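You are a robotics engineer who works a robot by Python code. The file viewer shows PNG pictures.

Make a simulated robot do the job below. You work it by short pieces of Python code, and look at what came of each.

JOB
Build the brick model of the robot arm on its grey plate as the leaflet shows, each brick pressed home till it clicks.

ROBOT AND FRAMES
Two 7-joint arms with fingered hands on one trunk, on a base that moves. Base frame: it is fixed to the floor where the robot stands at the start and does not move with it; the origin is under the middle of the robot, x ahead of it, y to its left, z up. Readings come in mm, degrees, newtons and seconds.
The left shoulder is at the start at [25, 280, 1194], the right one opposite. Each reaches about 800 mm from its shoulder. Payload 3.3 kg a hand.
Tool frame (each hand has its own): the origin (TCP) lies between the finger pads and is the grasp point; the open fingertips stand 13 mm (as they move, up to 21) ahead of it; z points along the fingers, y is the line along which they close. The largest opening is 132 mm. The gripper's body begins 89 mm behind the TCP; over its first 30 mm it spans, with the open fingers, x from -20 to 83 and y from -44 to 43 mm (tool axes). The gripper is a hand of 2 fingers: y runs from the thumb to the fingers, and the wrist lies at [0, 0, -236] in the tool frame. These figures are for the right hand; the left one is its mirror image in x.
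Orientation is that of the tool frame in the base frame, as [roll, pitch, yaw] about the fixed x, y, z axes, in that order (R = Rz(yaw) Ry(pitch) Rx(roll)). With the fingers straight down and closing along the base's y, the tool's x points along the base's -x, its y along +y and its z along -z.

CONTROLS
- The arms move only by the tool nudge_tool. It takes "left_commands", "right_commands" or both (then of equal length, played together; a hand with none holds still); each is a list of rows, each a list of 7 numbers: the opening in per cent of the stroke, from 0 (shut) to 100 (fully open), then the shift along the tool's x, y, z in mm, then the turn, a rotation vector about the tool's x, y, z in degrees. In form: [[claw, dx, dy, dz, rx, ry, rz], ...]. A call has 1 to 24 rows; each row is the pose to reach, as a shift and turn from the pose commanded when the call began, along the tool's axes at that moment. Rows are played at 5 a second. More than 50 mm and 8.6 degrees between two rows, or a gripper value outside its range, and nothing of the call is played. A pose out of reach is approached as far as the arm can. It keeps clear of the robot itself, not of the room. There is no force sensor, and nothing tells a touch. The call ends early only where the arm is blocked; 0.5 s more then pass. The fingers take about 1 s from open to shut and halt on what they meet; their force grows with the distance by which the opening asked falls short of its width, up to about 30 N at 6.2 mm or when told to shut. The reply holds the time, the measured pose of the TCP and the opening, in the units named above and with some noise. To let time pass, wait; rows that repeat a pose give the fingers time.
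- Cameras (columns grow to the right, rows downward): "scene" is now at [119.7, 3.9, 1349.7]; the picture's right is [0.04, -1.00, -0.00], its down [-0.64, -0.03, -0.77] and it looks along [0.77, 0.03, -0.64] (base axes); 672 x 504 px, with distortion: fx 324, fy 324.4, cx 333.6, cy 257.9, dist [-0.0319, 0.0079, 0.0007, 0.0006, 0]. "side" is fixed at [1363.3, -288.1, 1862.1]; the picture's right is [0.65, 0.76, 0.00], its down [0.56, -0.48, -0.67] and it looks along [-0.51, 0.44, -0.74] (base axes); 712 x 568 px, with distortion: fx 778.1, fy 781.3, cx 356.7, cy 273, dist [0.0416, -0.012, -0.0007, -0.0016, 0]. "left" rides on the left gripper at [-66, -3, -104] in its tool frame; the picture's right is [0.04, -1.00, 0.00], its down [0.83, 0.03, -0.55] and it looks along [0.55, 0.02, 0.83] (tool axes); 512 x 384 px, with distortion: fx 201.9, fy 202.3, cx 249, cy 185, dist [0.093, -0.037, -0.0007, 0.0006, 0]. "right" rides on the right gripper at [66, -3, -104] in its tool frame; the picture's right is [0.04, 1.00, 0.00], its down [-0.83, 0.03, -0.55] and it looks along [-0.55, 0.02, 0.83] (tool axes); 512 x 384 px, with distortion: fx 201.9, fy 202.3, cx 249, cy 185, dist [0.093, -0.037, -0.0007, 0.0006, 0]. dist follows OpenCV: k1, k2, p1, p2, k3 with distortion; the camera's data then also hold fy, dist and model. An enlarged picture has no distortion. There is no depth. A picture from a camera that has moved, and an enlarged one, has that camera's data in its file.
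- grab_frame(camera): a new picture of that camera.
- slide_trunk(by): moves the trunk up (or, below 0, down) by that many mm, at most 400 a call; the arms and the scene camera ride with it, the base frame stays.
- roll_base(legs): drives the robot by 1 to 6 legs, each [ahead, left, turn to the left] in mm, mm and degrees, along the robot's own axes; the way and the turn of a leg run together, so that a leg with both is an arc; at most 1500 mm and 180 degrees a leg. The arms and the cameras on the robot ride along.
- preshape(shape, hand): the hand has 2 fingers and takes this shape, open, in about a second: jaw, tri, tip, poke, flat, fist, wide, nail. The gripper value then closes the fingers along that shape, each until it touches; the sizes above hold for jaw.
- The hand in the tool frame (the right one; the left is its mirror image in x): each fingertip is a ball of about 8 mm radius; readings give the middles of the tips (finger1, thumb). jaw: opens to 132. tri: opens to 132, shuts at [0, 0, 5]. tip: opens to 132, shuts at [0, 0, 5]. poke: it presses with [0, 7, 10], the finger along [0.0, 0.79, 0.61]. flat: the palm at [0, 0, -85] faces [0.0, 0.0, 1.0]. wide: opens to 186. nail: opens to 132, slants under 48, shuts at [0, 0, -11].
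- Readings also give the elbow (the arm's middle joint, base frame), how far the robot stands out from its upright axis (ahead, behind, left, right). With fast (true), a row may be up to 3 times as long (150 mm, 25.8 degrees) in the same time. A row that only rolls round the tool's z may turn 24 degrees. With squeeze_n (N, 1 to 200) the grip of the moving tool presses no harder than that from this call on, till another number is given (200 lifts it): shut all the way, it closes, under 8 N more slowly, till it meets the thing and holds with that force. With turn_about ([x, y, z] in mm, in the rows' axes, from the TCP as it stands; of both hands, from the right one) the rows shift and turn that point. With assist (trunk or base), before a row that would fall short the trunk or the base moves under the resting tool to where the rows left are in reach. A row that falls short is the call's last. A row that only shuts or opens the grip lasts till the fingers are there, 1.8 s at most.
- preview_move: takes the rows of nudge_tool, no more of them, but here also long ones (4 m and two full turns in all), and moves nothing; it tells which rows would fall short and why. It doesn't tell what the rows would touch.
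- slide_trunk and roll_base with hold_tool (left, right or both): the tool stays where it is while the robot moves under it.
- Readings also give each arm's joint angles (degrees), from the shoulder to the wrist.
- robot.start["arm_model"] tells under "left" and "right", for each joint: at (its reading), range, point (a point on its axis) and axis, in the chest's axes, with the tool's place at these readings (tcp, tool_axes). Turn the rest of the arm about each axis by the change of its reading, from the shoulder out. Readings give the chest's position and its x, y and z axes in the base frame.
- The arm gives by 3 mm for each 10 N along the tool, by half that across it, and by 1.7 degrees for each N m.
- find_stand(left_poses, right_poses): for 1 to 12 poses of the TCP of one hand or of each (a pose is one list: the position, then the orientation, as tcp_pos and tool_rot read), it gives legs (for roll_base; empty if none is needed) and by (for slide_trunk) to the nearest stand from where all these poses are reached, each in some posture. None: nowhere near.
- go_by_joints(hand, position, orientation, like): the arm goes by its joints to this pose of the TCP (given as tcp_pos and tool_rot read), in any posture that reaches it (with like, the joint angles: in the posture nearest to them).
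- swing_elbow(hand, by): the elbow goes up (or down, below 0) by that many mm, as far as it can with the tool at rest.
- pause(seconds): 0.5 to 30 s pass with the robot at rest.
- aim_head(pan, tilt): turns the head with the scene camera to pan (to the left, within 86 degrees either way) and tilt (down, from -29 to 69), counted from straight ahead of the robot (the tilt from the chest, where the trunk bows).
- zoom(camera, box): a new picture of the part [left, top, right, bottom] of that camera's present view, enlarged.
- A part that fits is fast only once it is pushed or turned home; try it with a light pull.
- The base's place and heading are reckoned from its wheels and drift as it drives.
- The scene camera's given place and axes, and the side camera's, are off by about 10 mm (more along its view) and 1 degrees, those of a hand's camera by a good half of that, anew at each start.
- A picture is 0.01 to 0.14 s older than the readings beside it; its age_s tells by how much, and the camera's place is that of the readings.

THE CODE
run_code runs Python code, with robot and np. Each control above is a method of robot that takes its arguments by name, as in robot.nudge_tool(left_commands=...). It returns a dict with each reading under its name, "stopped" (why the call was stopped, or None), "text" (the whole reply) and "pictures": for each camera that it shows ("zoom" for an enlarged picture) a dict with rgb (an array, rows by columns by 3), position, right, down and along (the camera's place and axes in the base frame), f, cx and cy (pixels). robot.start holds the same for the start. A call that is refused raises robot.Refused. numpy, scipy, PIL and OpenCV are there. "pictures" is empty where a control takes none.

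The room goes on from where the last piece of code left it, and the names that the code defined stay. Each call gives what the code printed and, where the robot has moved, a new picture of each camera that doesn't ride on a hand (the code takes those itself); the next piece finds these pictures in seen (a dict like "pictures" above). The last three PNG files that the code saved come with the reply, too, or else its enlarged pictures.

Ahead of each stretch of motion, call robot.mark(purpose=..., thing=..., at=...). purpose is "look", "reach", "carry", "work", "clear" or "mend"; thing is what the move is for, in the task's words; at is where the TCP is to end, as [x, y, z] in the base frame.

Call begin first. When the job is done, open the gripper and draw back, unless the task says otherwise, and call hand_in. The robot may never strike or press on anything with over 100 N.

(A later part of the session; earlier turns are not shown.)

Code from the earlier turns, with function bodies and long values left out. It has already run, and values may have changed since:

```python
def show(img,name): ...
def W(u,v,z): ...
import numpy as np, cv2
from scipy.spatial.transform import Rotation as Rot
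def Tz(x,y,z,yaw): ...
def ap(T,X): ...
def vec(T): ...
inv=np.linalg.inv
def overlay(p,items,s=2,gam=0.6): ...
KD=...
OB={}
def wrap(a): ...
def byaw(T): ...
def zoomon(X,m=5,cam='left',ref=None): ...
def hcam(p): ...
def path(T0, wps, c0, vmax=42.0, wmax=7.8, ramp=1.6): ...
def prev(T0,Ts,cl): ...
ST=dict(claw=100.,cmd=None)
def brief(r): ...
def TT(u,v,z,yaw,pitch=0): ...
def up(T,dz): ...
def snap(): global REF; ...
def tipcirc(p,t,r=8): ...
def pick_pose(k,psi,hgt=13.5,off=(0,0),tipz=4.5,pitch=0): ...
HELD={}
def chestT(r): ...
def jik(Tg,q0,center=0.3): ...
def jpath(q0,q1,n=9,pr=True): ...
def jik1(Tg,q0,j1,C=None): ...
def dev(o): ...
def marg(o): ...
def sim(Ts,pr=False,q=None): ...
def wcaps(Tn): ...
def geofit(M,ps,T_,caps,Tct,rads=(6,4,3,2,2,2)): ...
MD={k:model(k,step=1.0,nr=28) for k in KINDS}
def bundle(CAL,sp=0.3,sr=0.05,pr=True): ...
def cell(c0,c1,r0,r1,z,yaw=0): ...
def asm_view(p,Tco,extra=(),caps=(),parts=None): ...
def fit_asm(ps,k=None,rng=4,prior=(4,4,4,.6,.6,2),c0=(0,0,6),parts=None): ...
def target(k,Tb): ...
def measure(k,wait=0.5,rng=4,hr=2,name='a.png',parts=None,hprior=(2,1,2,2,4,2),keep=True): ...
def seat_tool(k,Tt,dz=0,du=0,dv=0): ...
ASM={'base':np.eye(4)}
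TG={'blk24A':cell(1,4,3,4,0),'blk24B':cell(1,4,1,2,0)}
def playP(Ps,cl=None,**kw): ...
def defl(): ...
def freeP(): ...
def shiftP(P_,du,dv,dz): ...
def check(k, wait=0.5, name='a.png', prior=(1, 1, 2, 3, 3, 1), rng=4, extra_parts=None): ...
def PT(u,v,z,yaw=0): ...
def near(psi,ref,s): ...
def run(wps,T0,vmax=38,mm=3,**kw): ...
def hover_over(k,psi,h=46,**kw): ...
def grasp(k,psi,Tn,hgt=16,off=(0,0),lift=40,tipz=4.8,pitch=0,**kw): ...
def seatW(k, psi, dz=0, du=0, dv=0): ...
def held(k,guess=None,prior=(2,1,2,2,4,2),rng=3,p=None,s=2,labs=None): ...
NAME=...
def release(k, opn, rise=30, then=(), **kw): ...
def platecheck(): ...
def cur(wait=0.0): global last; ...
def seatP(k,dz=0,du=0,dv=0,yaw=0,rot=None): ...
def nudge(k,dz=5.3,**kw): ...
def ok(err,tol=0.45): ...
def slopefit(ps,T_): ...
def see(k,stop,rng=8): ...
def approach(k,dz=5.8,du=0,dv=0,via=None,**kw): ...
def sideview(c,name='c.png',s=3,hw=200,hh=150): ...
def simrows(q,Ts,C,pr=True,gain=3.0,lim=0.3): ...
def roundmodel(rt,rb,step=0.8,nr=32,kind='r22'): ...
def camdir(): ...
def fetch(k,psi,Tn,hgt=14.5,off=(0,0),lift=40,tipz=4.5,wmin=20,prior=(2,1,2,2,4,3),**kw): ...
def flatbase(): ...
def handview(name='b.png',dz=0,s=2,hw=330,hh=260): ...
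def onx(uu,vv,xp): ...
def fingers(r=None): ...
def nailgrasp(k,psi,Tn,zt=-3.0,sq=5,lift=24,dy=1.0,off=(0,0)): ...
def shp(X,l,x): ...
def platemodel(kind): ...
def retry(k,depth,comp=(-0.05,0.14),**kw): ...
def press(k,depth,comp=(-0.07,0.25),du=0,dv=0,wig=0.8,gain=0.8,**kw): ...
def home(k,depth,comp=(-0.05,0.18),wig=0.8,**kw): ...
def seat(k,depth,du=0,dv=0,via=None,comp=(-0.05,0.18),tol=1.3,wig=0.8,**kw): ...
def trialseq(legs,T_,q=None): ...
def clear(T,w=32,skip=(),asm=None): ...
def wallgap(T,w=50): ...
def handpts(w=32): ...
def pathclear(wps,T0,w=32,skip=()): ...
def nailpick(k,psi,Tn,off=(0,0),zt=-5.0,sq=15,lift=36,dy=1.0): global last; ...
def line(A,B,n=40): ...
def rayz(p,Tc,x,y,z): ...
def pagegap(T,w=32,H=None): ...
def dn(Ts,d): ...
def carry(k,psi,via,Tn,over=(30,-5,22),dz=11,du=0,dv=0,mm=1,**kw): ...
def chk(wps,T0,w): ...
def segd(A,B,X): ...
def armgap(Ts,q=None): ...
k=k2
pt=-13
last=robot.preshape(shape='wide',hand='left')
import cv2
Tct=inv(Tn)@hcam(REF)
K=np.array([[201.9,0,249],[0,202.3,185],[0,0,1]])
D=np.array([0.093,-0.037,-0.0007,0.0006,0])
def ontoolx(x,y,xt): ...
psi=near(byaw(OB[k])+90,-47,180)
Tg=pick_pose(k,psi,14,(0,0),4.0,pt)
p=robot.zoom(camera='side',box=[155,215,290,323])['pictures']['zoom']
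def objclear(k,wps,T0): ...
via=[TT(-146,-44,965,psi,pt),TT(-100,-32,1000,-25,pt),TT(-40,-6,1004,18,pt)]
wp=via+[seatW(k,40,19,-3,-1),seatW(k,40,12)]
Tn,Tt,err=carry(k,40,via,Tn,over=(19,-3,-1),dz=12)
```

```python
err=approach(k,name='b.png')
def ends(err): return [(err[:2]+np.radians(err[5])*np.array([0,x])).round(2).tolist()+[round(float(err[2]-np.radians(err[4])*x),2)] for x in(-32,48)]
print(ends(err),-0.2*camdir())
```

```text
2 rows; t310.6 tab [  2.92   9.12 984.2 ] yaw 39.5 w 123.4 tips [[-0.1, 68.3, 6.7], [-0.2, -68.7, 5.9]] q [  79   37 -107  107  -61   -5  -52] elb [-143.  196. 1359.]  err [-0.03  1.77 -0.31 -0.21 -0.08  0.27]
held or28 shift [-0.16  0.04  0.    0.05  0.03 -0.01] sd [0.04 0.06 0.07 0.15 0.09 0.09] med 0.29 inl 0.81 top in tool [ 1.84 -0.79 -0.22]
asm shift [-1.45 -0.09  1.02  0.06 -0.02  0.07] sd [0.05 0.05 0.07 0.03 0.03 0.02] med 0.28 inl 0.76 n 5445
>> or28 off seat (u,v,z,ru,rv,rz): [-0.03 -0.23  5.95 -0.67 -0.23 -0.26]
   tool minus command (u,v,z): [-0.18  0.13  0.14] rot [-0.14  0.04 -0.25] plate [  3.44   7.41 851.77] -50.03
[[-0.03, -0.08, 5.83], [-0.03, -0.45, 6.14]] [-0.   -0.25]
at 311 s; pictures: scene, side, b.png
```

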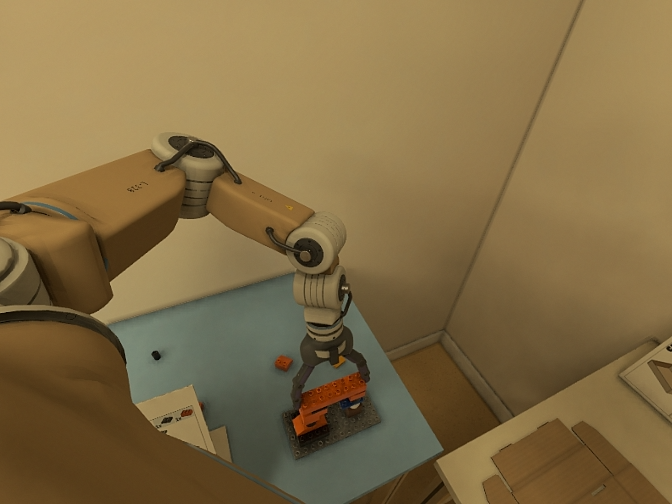

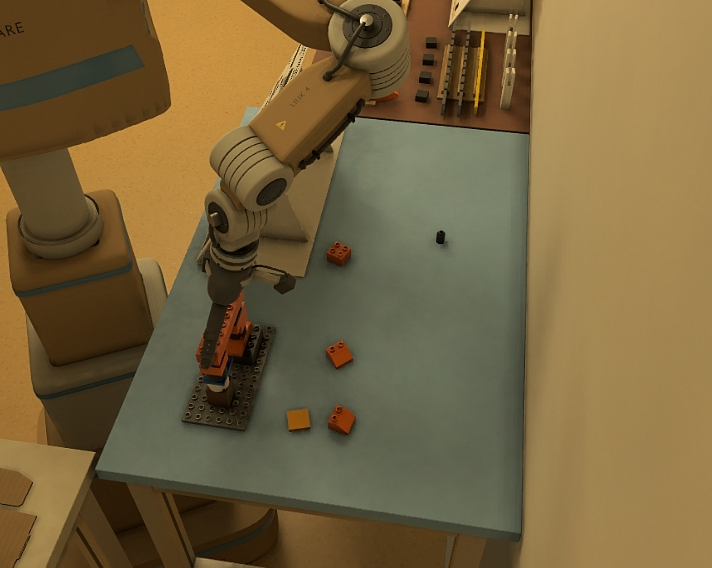

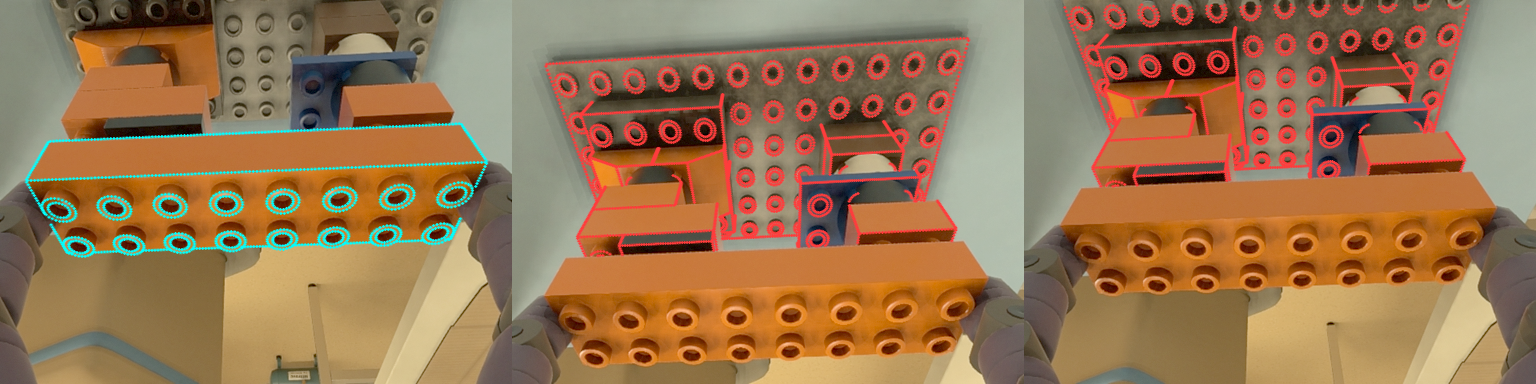

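```python
err=home(k,11,comp=(-0.06,0.05),wig=0.7,wait=0)
print(ends(err),last['left_grip_width'],last['left_fingertips'])
p=zoomon(ap(OB['base'],[[x,y,z] for x in(-70,70) for y in(16,) for z in(85,130)]),ref=REF,m=0); 
p1=zoomon(ap(OB['base'],[[x,16,z] for x in(-66,-10) for z in(90,125)]),ref=REF,m=0); p2=zoomon(ap(OB['base'],[[x,16,z] for x in(20,70) for z in(90,125)]),ref=REF,m=0)
show(np.hstack([p1['rgb'],p2['rgb']]),'c.png')
```

```text
10 rows; t313.5 tab [  5.83   8.99 976.1 ] yaw 39.9 w 121.6 tips [[0.7, 68.8, 5.4], [0.1, -68.1, 6.3]] q [  78   37 -107  106  -60   -6  -53] elb [-143.  194. 1353.]  err [ 2.12 -3.42 -7.67  0.26  0.07  0.06]
held or28 shift [ 0.98  0.    1.8   0.07 -0.29  0.02] sd [0.04 0.06 0.06 0.15 0.09 0.08] med 0.28 inl 0.76 top in tool [ 2.25  0.18 -1.97]
asm shift [ 1.74  0.54 -1.64 -0.05  0.05  0.22] sd [0.06 0.06 0.07 0.03 0.04 0.02] med 0.28 inl 0.78 n 5272
>> or28 off seat (u,v,z,ru,rv,rz): [ 0.14 -0.28 -0.04 -0.37 -0.36 -0.05]
   tool minus command (u,v,z): [ 1.67 -0.47  9.17] rot [-0.05 -0.43 -0.07] plate [  5.08   7.84 850.12] -49.81
[[0.14, -0.26, -0.24], [0.14, -0.33, 0.27]] 121.6 [[0.7, 68.8, 5.4], [0.1, -68.1, 6.3]]
at 313 s; pictures: scene, side, a.png, c.png
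```

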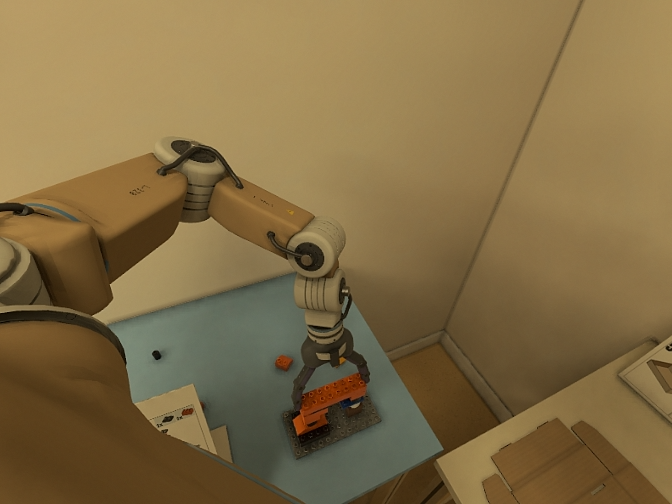

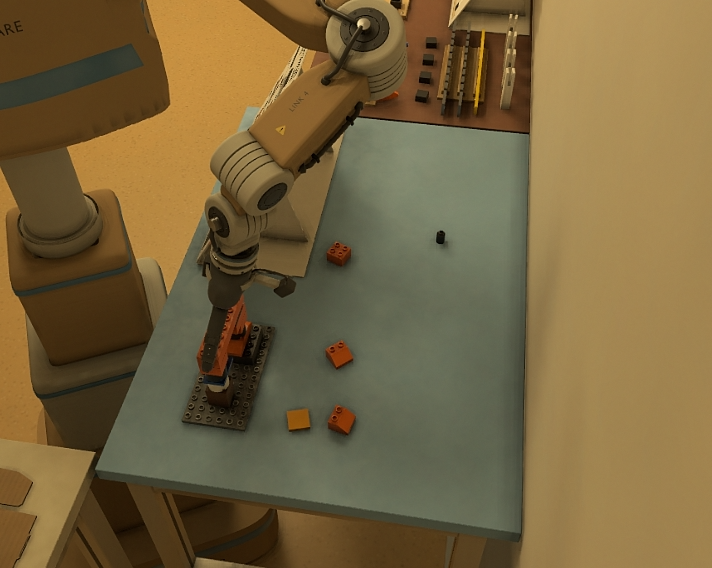

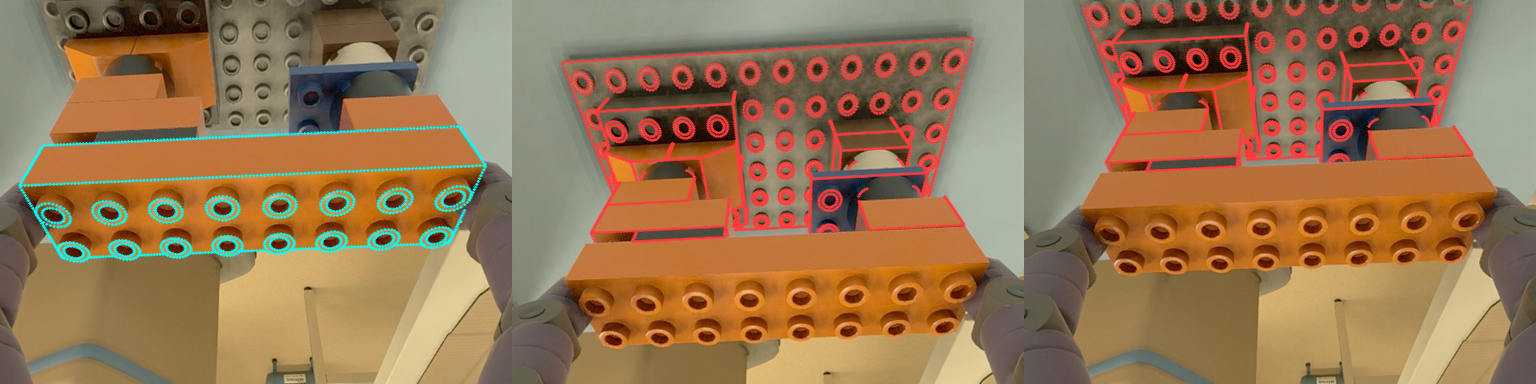

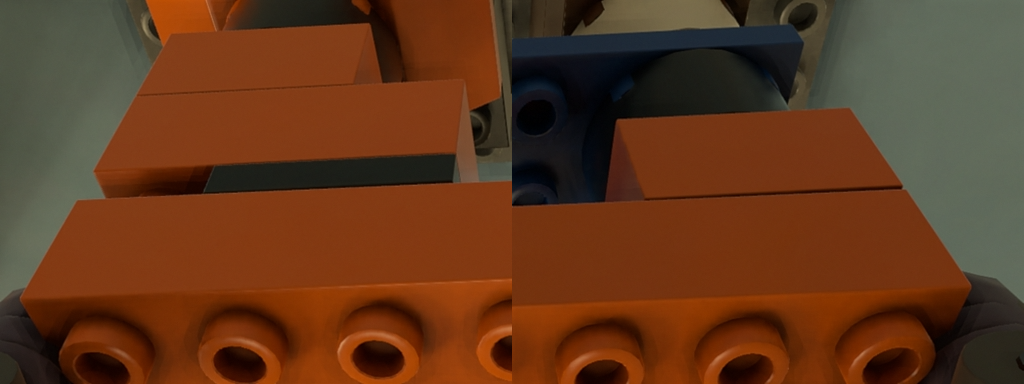

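```python
robot.mark(purpose="work",thing=NAME[KD[k]],at=[float(x) for x in (OB['base']@seatP(k))[:3,3]])
P0=ST['cmdP']; c=TG[k][:3,3]+[0,0,14]
def lean(P,deg,dz,c):
    R=Rot.from_rotvec([0,np.radians(deg),0]).as_matrix(); Q=P.copy(); Q[:3,:3]=R@P[:3,:3]; Q[:3,3]=c+R@(P[:3,3]-c)+[0,0,dz]; return Q
playP([lean(P0,0.6,-1.5,c),lean(P0,1.2,-3,c)])
Tn,Tt,err=measure(k,hr=3,wait=0); defl(); print(ends(err),last['left_grip_width'])
def seams():
    p1=zoomon(ap(OB['base'],[[x,16,z] for x in(-66,-10) for z in(90,125)]),ref=REF,m=0); p2=zoomon(ap(OB['base'],[[x,16,z] for x in(20,70) for z in(90,125)]),ref=REF,m=0)
    show(np.hstack([p1['rgb'],p2['rgb']]),'c.png')
seams()
```

```text
2 rows; t314.1 tab [  7.2    8.74 974.3 ] yaw 40.0 w 121.5 tips [[0.3, 69.9, 4.3], [0.1, -68.1, 6.3]] q [  78   36 -108  105  -61   -5  -53] elb [-141.  190. 1351.]  err [  3.55  -2.97 -10.3    0.7   -0.18   0.26]
held or28 shift [ 0.71 -0.04  1.18  0.13  0.49 -0.01] sd [0.04 0.06 0.06 0.15 0.09 0.08] med 0.29 inl 0.78 top in tool [ 2.48  0.88 -3.13]
asm shift [-0.89 -0.15  0.6  -0.02  0.04  0.  ] sd [0.06 0.06 0.07 0.03 0.03 0.02] med 0.28 inl 0.77 n 5365
>> or28 off seat (u,v,z,ru,rv,rz): [ 0.18 -0.21 -0.25 -0.33 -0.09 -0.01]
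   tool minus command (u,v,z): [ 2.59 -0.44 10.75] rot [ 0.12 -0.87 -0.02] plate [  4.12   7.66 850.73] -49.81
[[0.18, -0.2, -0.3], [0.18, -0.22, -0.17]] 121.5
at 314 s; pictures: scene, side, a.png, c.png
```

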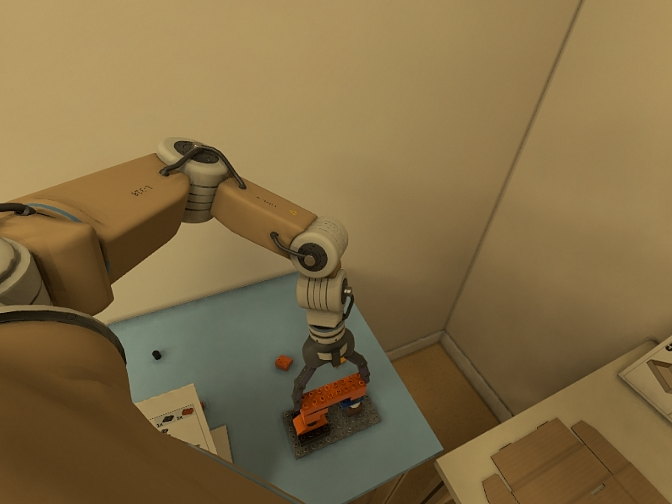

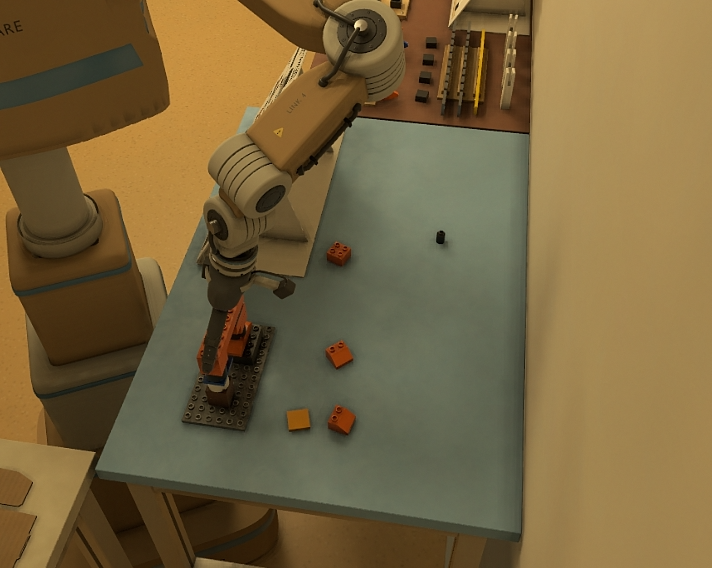

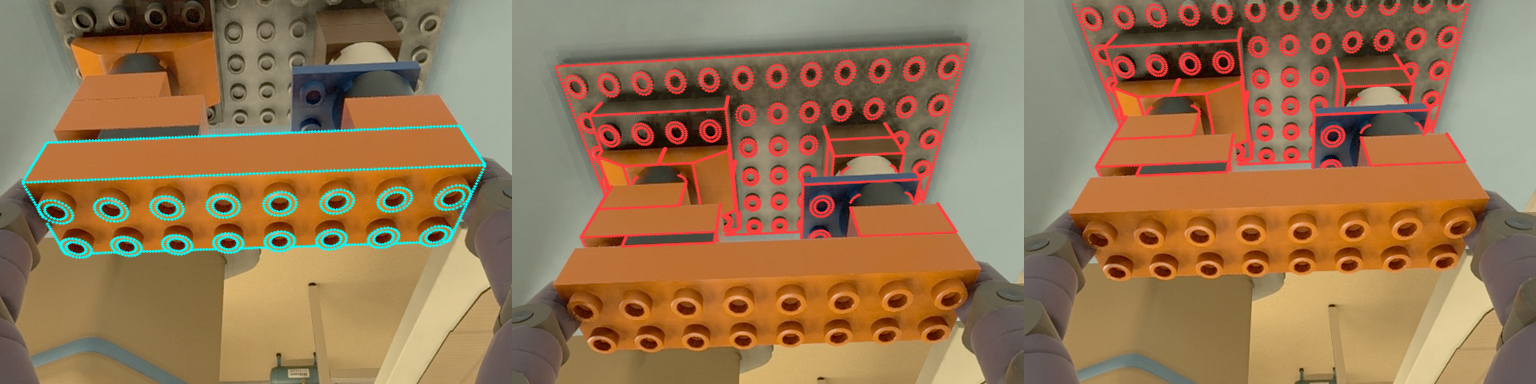

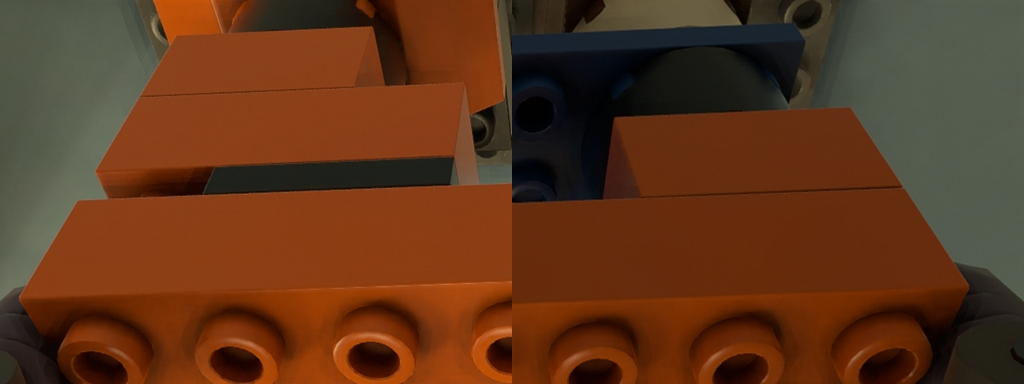

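```python
k2='slopeC'; ps=near(byaw(OB[k2]),-6,360); print(ps,byaw(TG[k2]),byaw(TG['slopeD']))
H=hover_over(k2,ps,46,hgt=13.5,off=(-4,0))
r=release(k,78,rise=26,then=[(TT(-5,55,1008,30,-9),76)])
k=k2; psi=ps
robot.mark(purpose="reach",thing=NAME[KD[k]],at=[float(x) for x in pick_pose(k,psi,13.5,(-4,0))[:3,3]])
last=robot.preshape(shape='jaw',hand='left'); ST['claw']=100
Tn=cur(0); wp=[TT(-35,135,975,6,-2),H]; print(pathclear(wp,Tn,w=110))
r=run([(wp[0],45),(H,38)],ST['cmd'],mm=1)
Tn=see(k,'slopeC_hover'); print(last['left_grip_width'])
```

```text
-6.032660254739179 180.0 0.0
release plan [ 85.  59.  38.  35.  18. 110. 109.] None
8 rows; t317.0 tab [  -5.53   54.92 1005.9 ] yaw 29.8 w 143.1 tips [[-0.1, 78.8, 1.5], [-0.5, -79.2, 1.1]] q [  86   40 -109  109  -66   -2  -62] elb [-152.  204. 1386.]  err [-0.15  0.51  2.1  -0.23 -0.3   0.2 ]
(24.0, 'or28')
plan 7 rows, margins [ 83.  64.  26.  35.  18. 104.  52.] res 0.1 elbow 1349.0 end [  78.   48. -121.   95.  -50.  -11. -120.] None
7 rows; t319.8 tab [-52.87 169.4  915.8 ] yaw -6.5 w 52.3 tips [[-0.5, 31.3, 5.3], [-0.3, -36.9, 5.1]] q [  80   48 -124   96  -50  -11 -119] elb [-197.  219. 1358.]  err [-1.26  1.42 -1.8  -0.4  -0.2   0.47]
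pose err [-1.47  1.72 -2.31 -0.26 -0.18  0.33]
slopeC at [-50.54 168.84 851.49] yaw -6.07 moved [-1.49 -0.43  1.49] med 0.30 inl 0.71
50.4
at 320 s; pictures: scene, side, c.png
```

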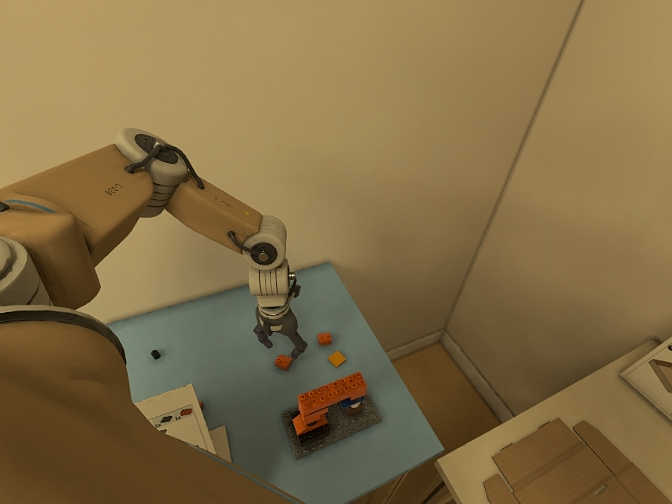

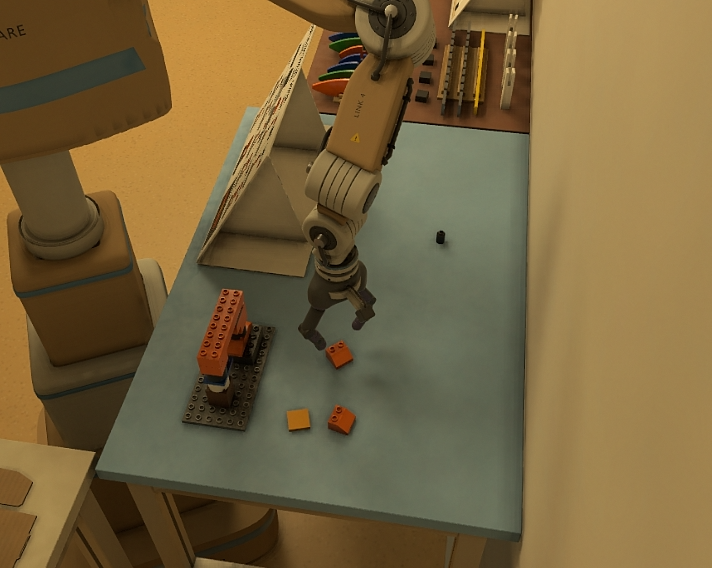

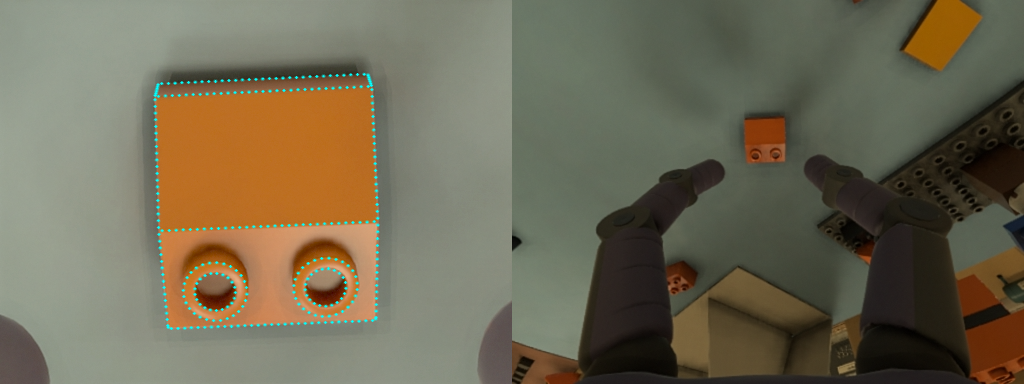

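```python
print('earlier slope grips',inv(HELD['slopeA'])[:3,3],inv(HELD['slopeB'])[:3,3])
psi=near(byaw(OB[k]),-6,360)
Tn=fetch(k,psi,Tn,hgt=13.5,off=(-3,0),lift=45)
OB['base']=Tz(*W(4.6,7.8,851),-49.85)
via=[TT(-50,135,985,35),TT(-44,75,1018,95)]
wp=via+[seatW(k,130,24,0,18),seatW(k,130,12)]
asm=list(ASM); print(objclear(k,wp,Tn),chk(wp,Tn,32),byaw(seatW(k,130)@HELD[k]))
Tn,Tt,err=carry(k,130,via,Tn,over=(24,0,18),dz=12)
```

```text
earlier slope grips [-1.03  1.15 16.99] [-1.04 -0.05 17.68]
grasp plan [ 91.  67.  24.  49.  32. 103.  48.] None
10 rows; t324.0 tab [-52.14 165.49 912.2 ] yaw -5.9 w 28.1 tips [[-0.2, 21.1, 4.5], [0.5, -20.1, 4.4]] q [  79   48 -123   96  -50  -12 -119] elb [-195.  219. 1354.]  err [ 0.46 -1.34  2.29 -0.   -0.1  -0.17]
held slopeC shift [ 0.51  0.28  1.77 -0.18  0.9  -0.2 ] sd [0.07 0.04 0.11 0.34 0.24 0.21] med 0.17 inl 0.68 top in tool [-3.51  0.28 -2.97]
[107, 107, 109, 107, 102, 98, 93, 84, 76, 67, 59, 52, 44, 37, 31, 26, 22, 20, 20, 12, 8] ('page', 87.2, 'model', (12.4, 'or28')) 130.15
plan 20 rows, margins [ 82.  54.  25.  18.  11. 100.  56.] res 0.0 elbow 1351.0 end [  87.   31. -112.  126.  -72.  -15.   64.] None
20 rows; t328.5 tab [ -40.22    7.47 1007.1 ] yaw -229.7 w 28.1 tips [[-0.2, 21.1, 4.5], [0.5, -20.1, 4.4]] q [  86   31 -112  125  -72  -16   64] elb [-110.  179. 1382.]  err [-0.28  0.93  0.09  0.18  0.    0.04]
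held slopeC shift [ 0.27  0.05  0.41 -0.29  0.56 -0.05] sd [0.08 0.04 0.12 0.33 0.27 0.21] med 0.20 inl 0.69 top in tool [-3.79  0.33 -3.37]
asm shift [-0.6   0.24  0.   -0.21  0.2   0.01] sd [0.04 0.03 0.11 0.02 0.02 0.03] med 0.27 inl 0.81 n 2461
>> slopeC off seat (u,v,z,ru,rv,rz): [-0.57 -0.97 13.49  0.5  -0.83 -0.44]
at 329 s; pictures: scene, side, b.png, a.png
```

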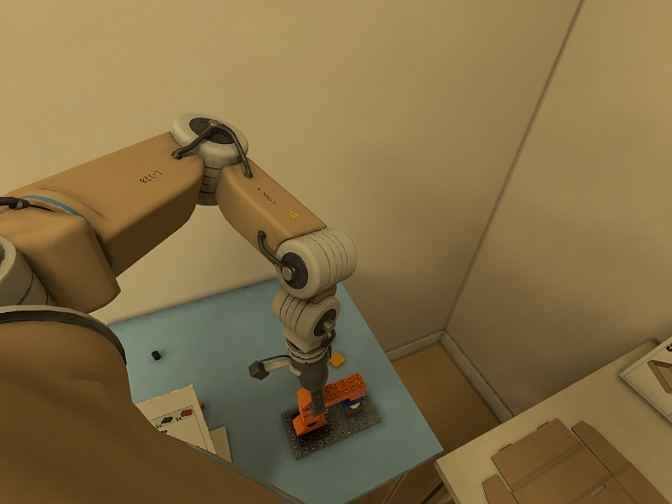

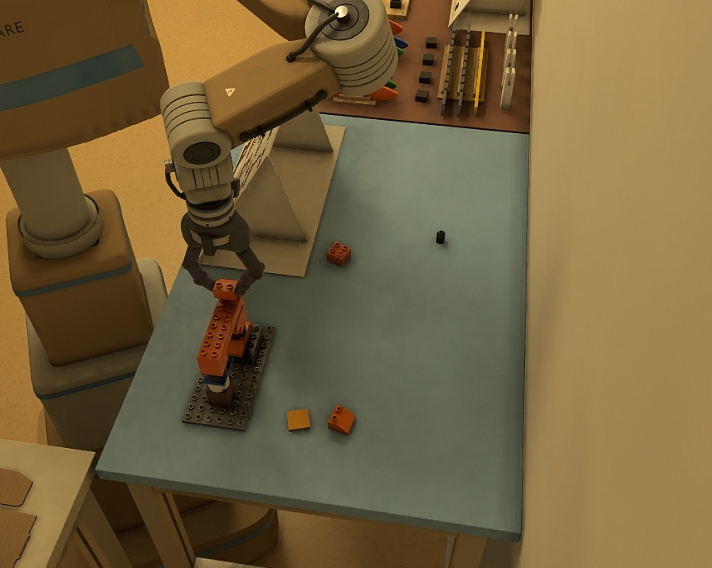

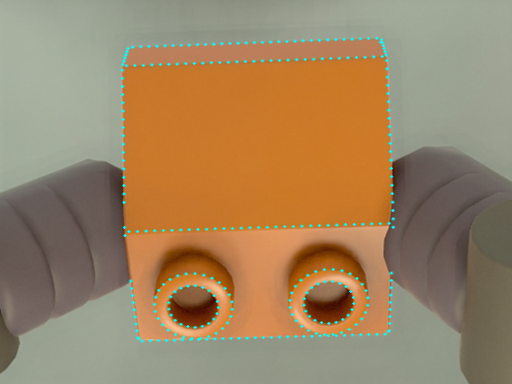

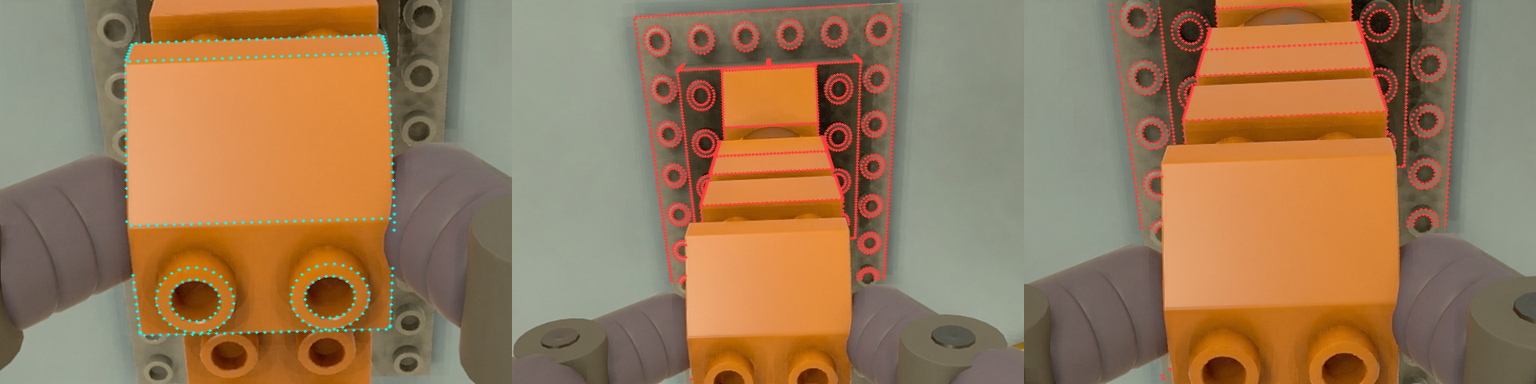

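```python
err=seat(k,8.5,comp=(-0.08,0.12))
sideview(TG[k][:3,3])
```

```text
2 rows; t329.9 tab [ -40.7     9.07 1000.5 ] yaw -229.5 w 28.1 tips [[-0.2, 21.1, 4.5], [0.5, -20.1, 4.4]] q [  85   30 -113  124  -72  -17   63] elb [-110.  176. 1376.]  err [-0.75 -0.44  0.05  0.18  0.01 -0.1 ]
held slopeC shift [-0.04  0.   -0.09 -0.02 -0.02  0.04] sd [0.07 0.04 0.11 0.33 0.24 0.2 ] med 0.21 inl 0.75 top in tool [-3.75  0.34 -3.29]
asm shift [ 1.14 -0.8  -0.32  0.03 -0.14  0.09] sd [0.04 0.03 0.1  0.02 0.02 0.03] med 0.25 inl 0.82 n 2504
>> slopeC off seat (u,v,z,ru,rv,rz): [ 0.47  0.35  5.54  0.68 -0.32  0.09]
   tool minus command (u,v,z): [ 0.06  0.3  -0.17] rot [ 0.15 -0.09  0.06] plate [  4.99   6.91 850.63] -49.75
9 rows; t332.4 tab [-39.44   8.38 992.2 ] yaw -229.5 w 29.6 tips [[-0.2, 21.0, 4.3], [-0.3, -19.6, 2.8]] q [  83   31 -113  122  -70  -17   60] elb [-113.  176. 1372.]  err [-0.08  0.44 -6.19  0.03 -0.32  0.05]
held slopeC shift [-0.48  0.15  0.92 -0.03 -0.19  0.35] sd [0.09 0.04 0.15 0.39 0.24 0.24] med 0.28 inl 0.60 top in tool [-3.29  0.5  -4.22]
asm shift [0.4  0.98 1.27 0.09 0.02 0.14] sd [0.04 0.03 0.1  0.02 0.02 0.03] med 0.28 inl 0.81 n 2508
>> slopeC off seat (u,v,z,ru,rv,rz): [ 0.35 -0.14 -1.15  0.17  0.01  0.22]
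   tool minus command (u,v,z): [ 0.18 -0.92  6.41] rot [-0.1   0.14 -0.23] plate [  5.35   8.2  851.88] -49.61
at 332 s; pictures: scene, side, b.png, a.png, c.png
```

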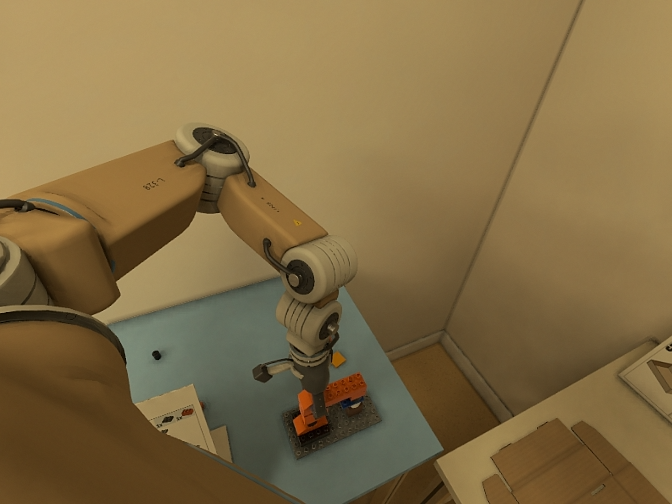

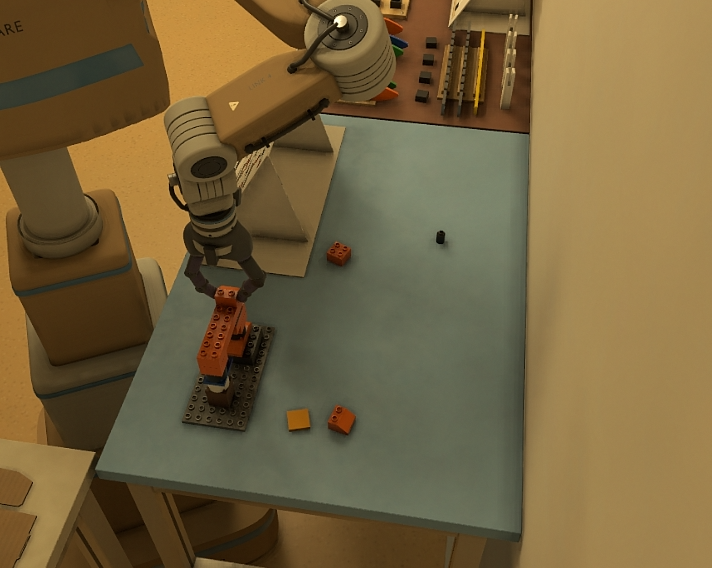

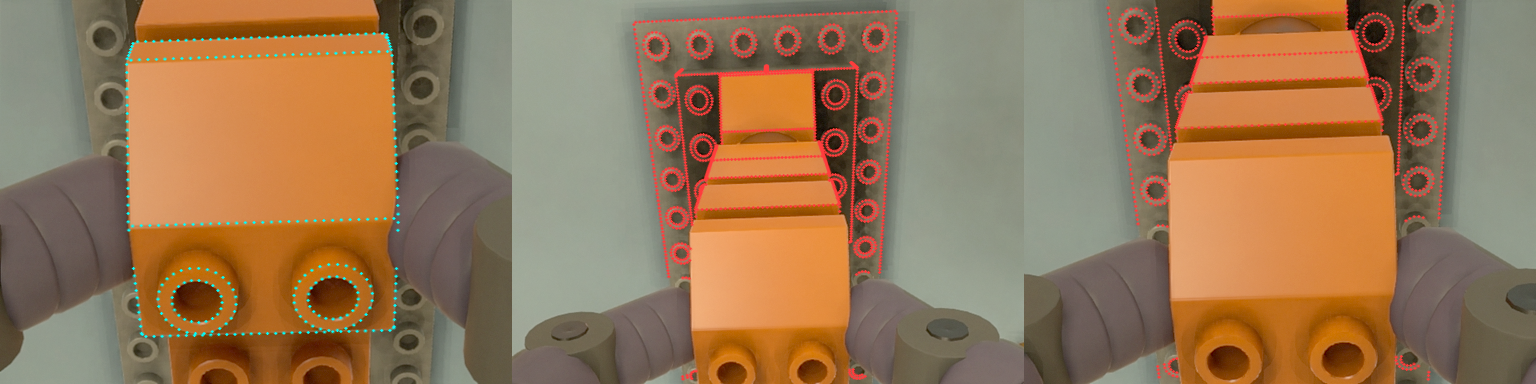

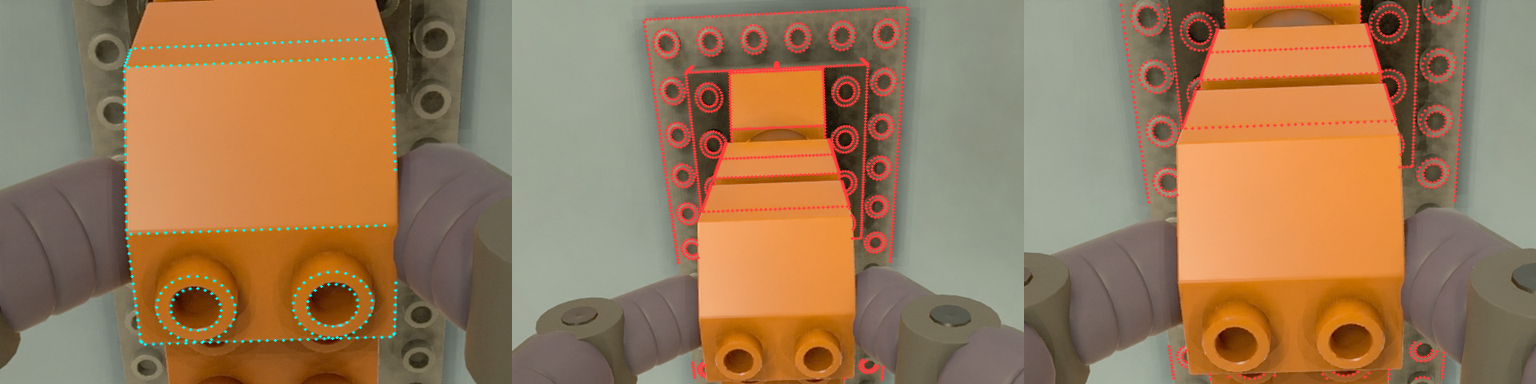

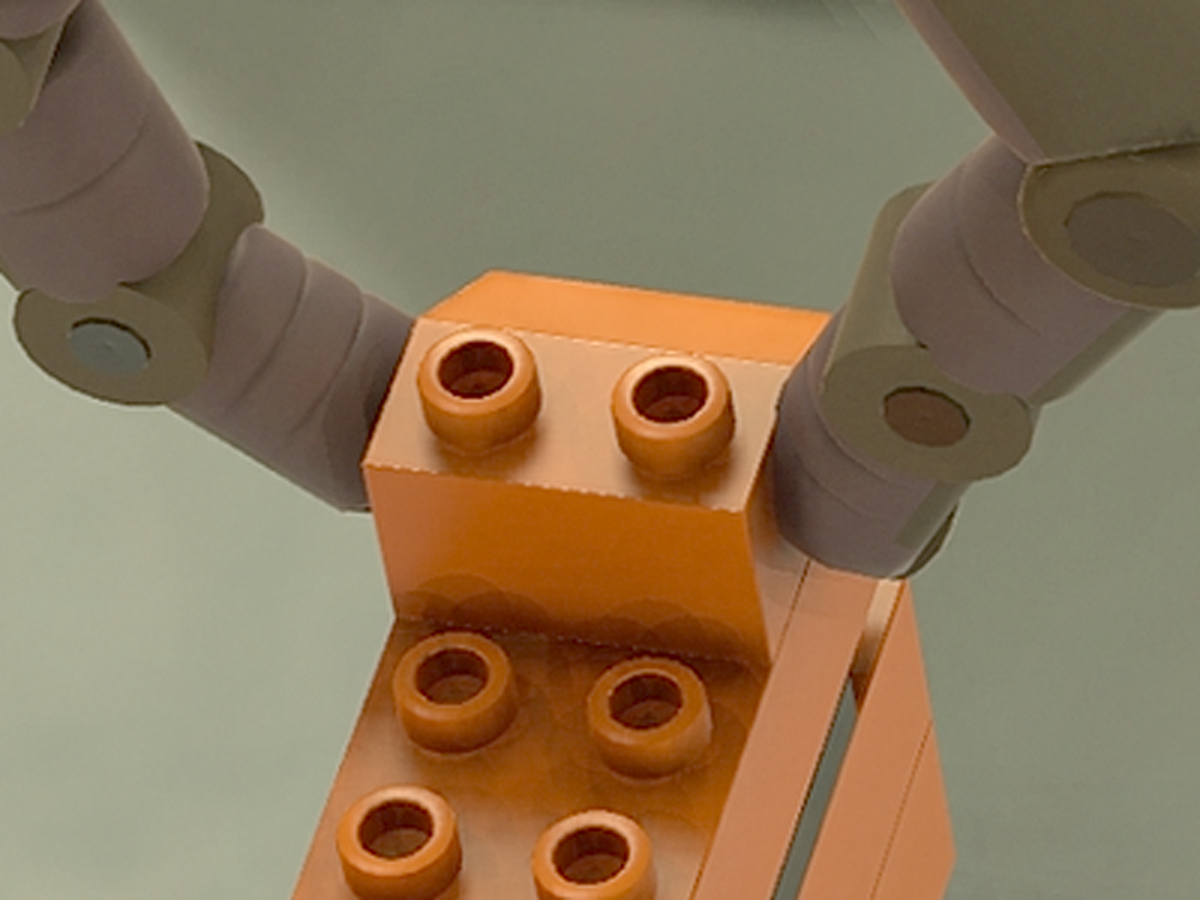

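```python
Tn=snap(); k2='or22B'; ps=near(byaw(OB[k2]),18,90)
PG=np.array([W(u_,-117.5+153.5*t,850+264*t) for u_ in np.arange(-210,-600,-30) for t in np.linspace(0,1,14)])
asm=list(ASM)+[k]
H=hover_over(k2,ps,46,hgt=14.5); Tg=pick_pose(k2,ps,14.5,(0,0),4.5,0); HELD[k2]=inv(Tg)@OB[k2]
L1=[up(Tn,26),TT(-55,70,1018,100),TT(-160,155,965,48),H]
L3=[up(Tg,45),TT(-160,155,975,-5),TT(-25,70,1022,-42),seatW(k2,-50,28,6,12),seatW(k2,-50,12,3,0)]
print(chk(L1[1:]+[Tg],L1[0],50),chk(L3,Tg,32))
trialseq([L1,[Tg],L3],Tn)
Ts,cl=path(Tn,[(t,38) for t in L1+[Tg]],0,vmax=38); print(len(Ts),armgap(Ts),prev(Tn,Ts[:24],cl[:24]))
print(sim(Ts)[:,:7].round())
```

```text
('page', 47.1, 'model', (2.6, 'slopeC')) ('page', 47.1, 'model', (11.5, 'slopeC'))
   [  67.   83. -130.  122.  -32.  -30. -118.] (array([78., 54., 17., 17., 12., 85., 54.]), np.float64(0.1), np.float64(1371.0)) 17
   [  56.   75. -128.  112.  -21.  -29. -120.] (array([106.,  65.,  18.,  24.,  55.,  85.,  52.]), np.float64(0.0), np.float64(1341.0)) 3
   [  86.   28. -110.  118.  -72.  -13. -120.] (array([82., 51., 20., 20., 10., 84., 47.]), np.float64(0.1), np.float64(1348.0)) 14
19 ((97, 271, 17, [-355, 220, 1351]), 267) None
[[  85.   31. -112.  123.  -71.  -15.   62.]
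 [  88.   33. -113.  125.  -72.  -13.   58.]
 [  89.   36. -114.  125.  -70.  -13.   47.]
 [  90.   39. -115.  125.  -69.  -13.   36.]
 [  91.   42. -116.  125.  -68.  -14.   26.]
 [  92.   45. -118.  126.  -67.  -14.   16.]
 [  91.   49. -119.  126.  -67.  -15.    5.]
 [  91.   53. -120.  127.  -65.  -17.   -6.]
 [  90.   57. -121.  126.  -64.  -18.  -18.]
 [  89.   61. -122.  125.  -62.  -19.  -31.]
 [  87.   65. -123.  124.  -60.  -20.  -45.]
 [  86.   69. -124.  122.  -57.  -21.  -58.]
 [  84.   72. -125.  120.  -55.  -21.  -71.]
 [  82.   76. -126.  121.  -52.  -23.  -82.]
 [  78.   79. -127.  122.  -48.  -25.  -94.]
 [  74.   83. -128.  123.  -42.  -28. -107.]
 [  67.   83. -131.  121.  -31.  -30. -118.]
 [  61.   76. -131.  114.  -23.  -29. -119.]
 [  58.   75. -130.  112.  -21.  -29. -120.]]
at 332 s; pictures: scene, side
```

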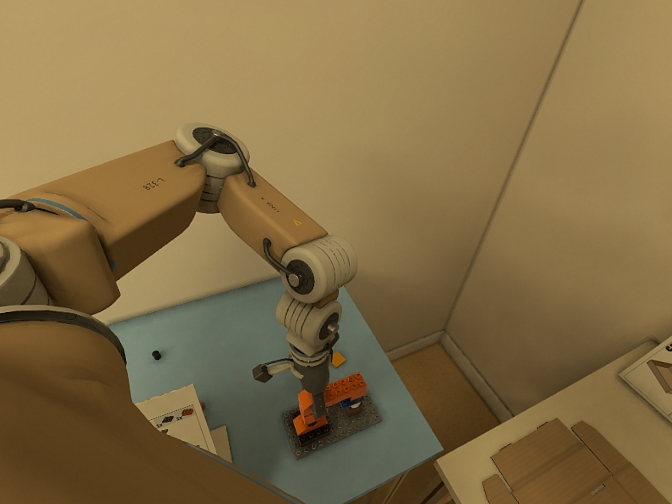

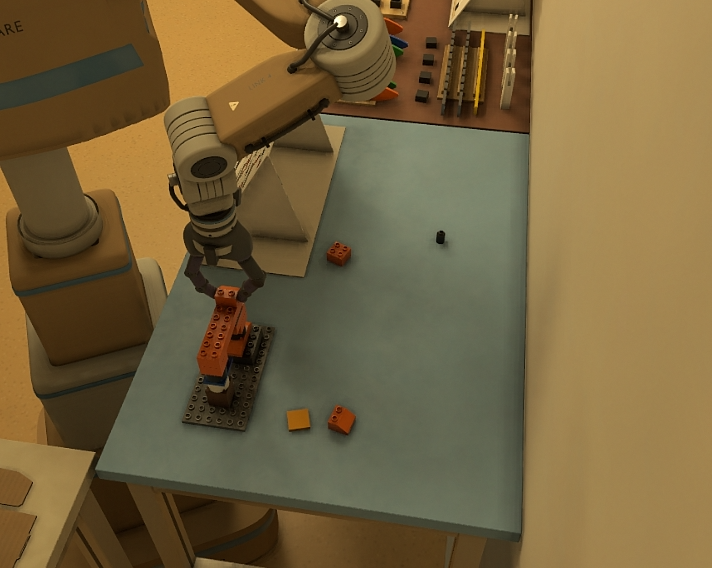

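```python
print(chk([TT(-55,72,1028,100),TT(-160,155,965,48)],up(Tn,37),50))
r=release(k,34,rise=36,then=[(TT(-55,72,1028,100),36)])
k=k2; psi=ps
robot.mark(purpose="reach",thing=NAME[KD[k]],at=[float(x) for x in Tg[:3,3]])
r=run([(TT(-160,155,965,48),38),(H,38)],ST['cmd'],mm=1)
Tn=see(k,'or22B_hover')
```

```text
('page', 73.5, 'model', (13.2, 'slopeC'))
release plan [ 76.  54.  29.  17.  12.  98. 107.] None
10 rows; t335.4 tab [ -56.14   71.77 1026.4 ] yaw -260.1 w 46.2 tips [[0.3, 31.4, 6.7], [0.1, -31.9, 4.5]] q [  95   44 -119  127  -67  -12   20] elb [-171.  214. 1418.]  err [-0.86  0.78  1.6  -0.3  -0.1   0.1 ]
plan 13 rows, margins [75. 64. 16. 17. 17. 84. 54.] res 0.1 elbow 1370.0 end [  67.   83. -130.  122.  -32.  -31. -118.] None
13 rows; t338.5 tab [-265.16  133.12  913.  ] yaw 18.5 w 49.7 tips [[0.2, 33.8, 6.4], [-0.3, -33.7, 5.3]] q [  68   83 -131  122  -32  -31 -117] elb [-380.  216. 1369.]  err [ 0.64  1.59  1.   -0.4   0.3  -0.03]
pose err [-0.87  1.58  0.38 -0.29  0.26 -0.13]
or22B at [-263.16  131.59  851.56] yaw 18.26 moved [-0.97 -1.22  2.56] med 0.24 inl 0.80
at 339 s; pictures: scene, side, c.png
```

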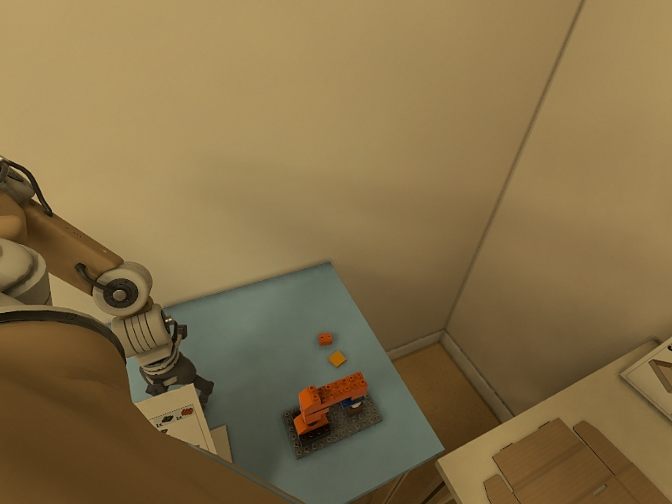

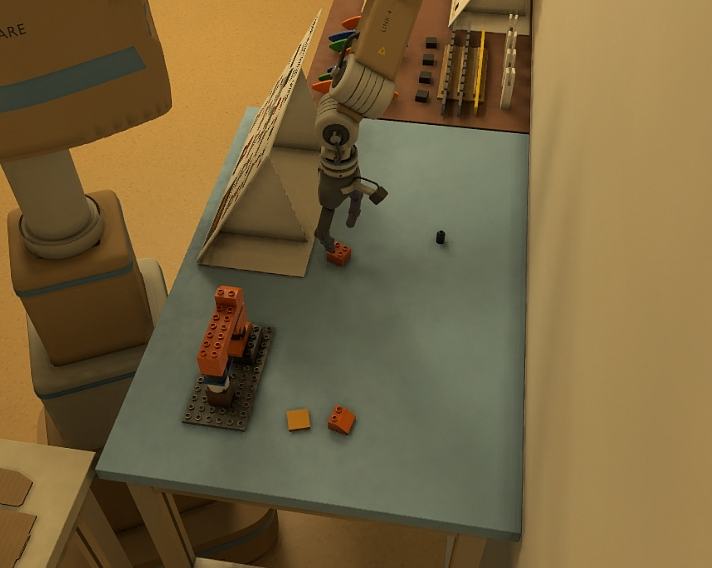

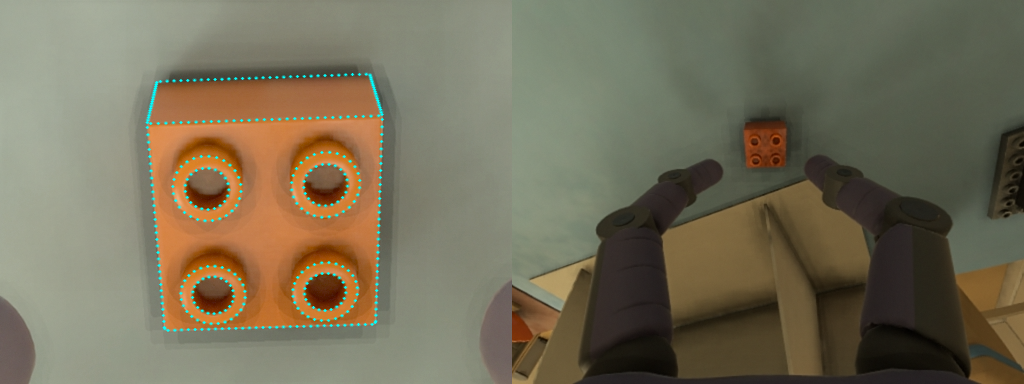

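```python
psi=near(byaw(OB[k]),18,90)
Tn=fetch(k,psi,Tn,hgt=14.5,lift=45)
OB['base']=Tz(*W(5.0,7.8,851),-49.7)
via=[TT(-160,155,975,-3),TT(-28,80,1022,-40)]
wp=via+[seatW(k,-50,24,9,22),seatW(k,-50,12,6,0)]
asm=list(ASM); print(objclear(k,wp,Tn),chk(wp,Tn,32))
Tn,Tt,err=carry(k,-50,via,Tn,over=(24,9,22),dz=12,du=6)
```

```text
grasp plan [103.  63.  17.  21.  50.  84.  52.] None
10 rows; t342.7 tab [-263.71  129.9   915.2 ] yaw 18.1 w 27.3 tips [[0.1, 19.3, 5.5], [-0.1, -21.0, 4.0]] q [  59   85 -120  123  -34  -31 -118] elb [-387.  215. 1368.]  err [ 1.77 -0.13  0.36  0.2   0.2   0.16]
held or22B shift [ 0.45 -0.79  0.62  0.3   0.31  0.04] sd [0.06 0.02 0.11 0.2  0.11 0.11] med 0.23 inl 0.84 top in tool [-0.45 -0.79 -0.82]
[190, 182, 174, 167, 160, 153, 146, 133, 119, 104, 89, 75, 61, 50, 39, 25, 9, 10, 8, 6] ('page', 49.6, 'model', (13.8, 'slopeC'))
plan 12 rows, margins [83. 51. 28. 20.  9. 85. 46.] res 0.0 elbow 1367.0 end [  86.   28. -109.  118.  -73.  -13. -120.] None
12 rows; t345.8 tab [  -6.89    8.43 1009.7 ] yaw -49.6 w 27.2 tips [[0.1, 19.3, 5.5], [-0.1, -21.0, 4.0]] q [  86   28 -110  119  -72  -14 -120] elb [-105.  173. 1383.]  err [ 1.44 -0.22 -0.33 -0.   -0.09 -0.14]
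held or22B shift [ 0.16 -0.04 -0.02 -0.63 -0.09  0.11] sd [0.06 0.02 0.1  0.19 0.11 0.11] med 0.21 inl 0.85 top in tool [-0.61 -0.84 -0.79]
asm shift [ 0.64 -0.54  0.2   0.17  0.21  0.  ] sd [0.04 0.03 0.12 0.02 0.02 0.03] med 0.24 inl 0.83 n 1639
>> or22B off seat (u,v,z,ru,rv,rz): [ 5.61  0.2  12.63 -0.85 -0.31  0.2 ]
at 346 s; pictures: scene, side, b.png, a.png
```

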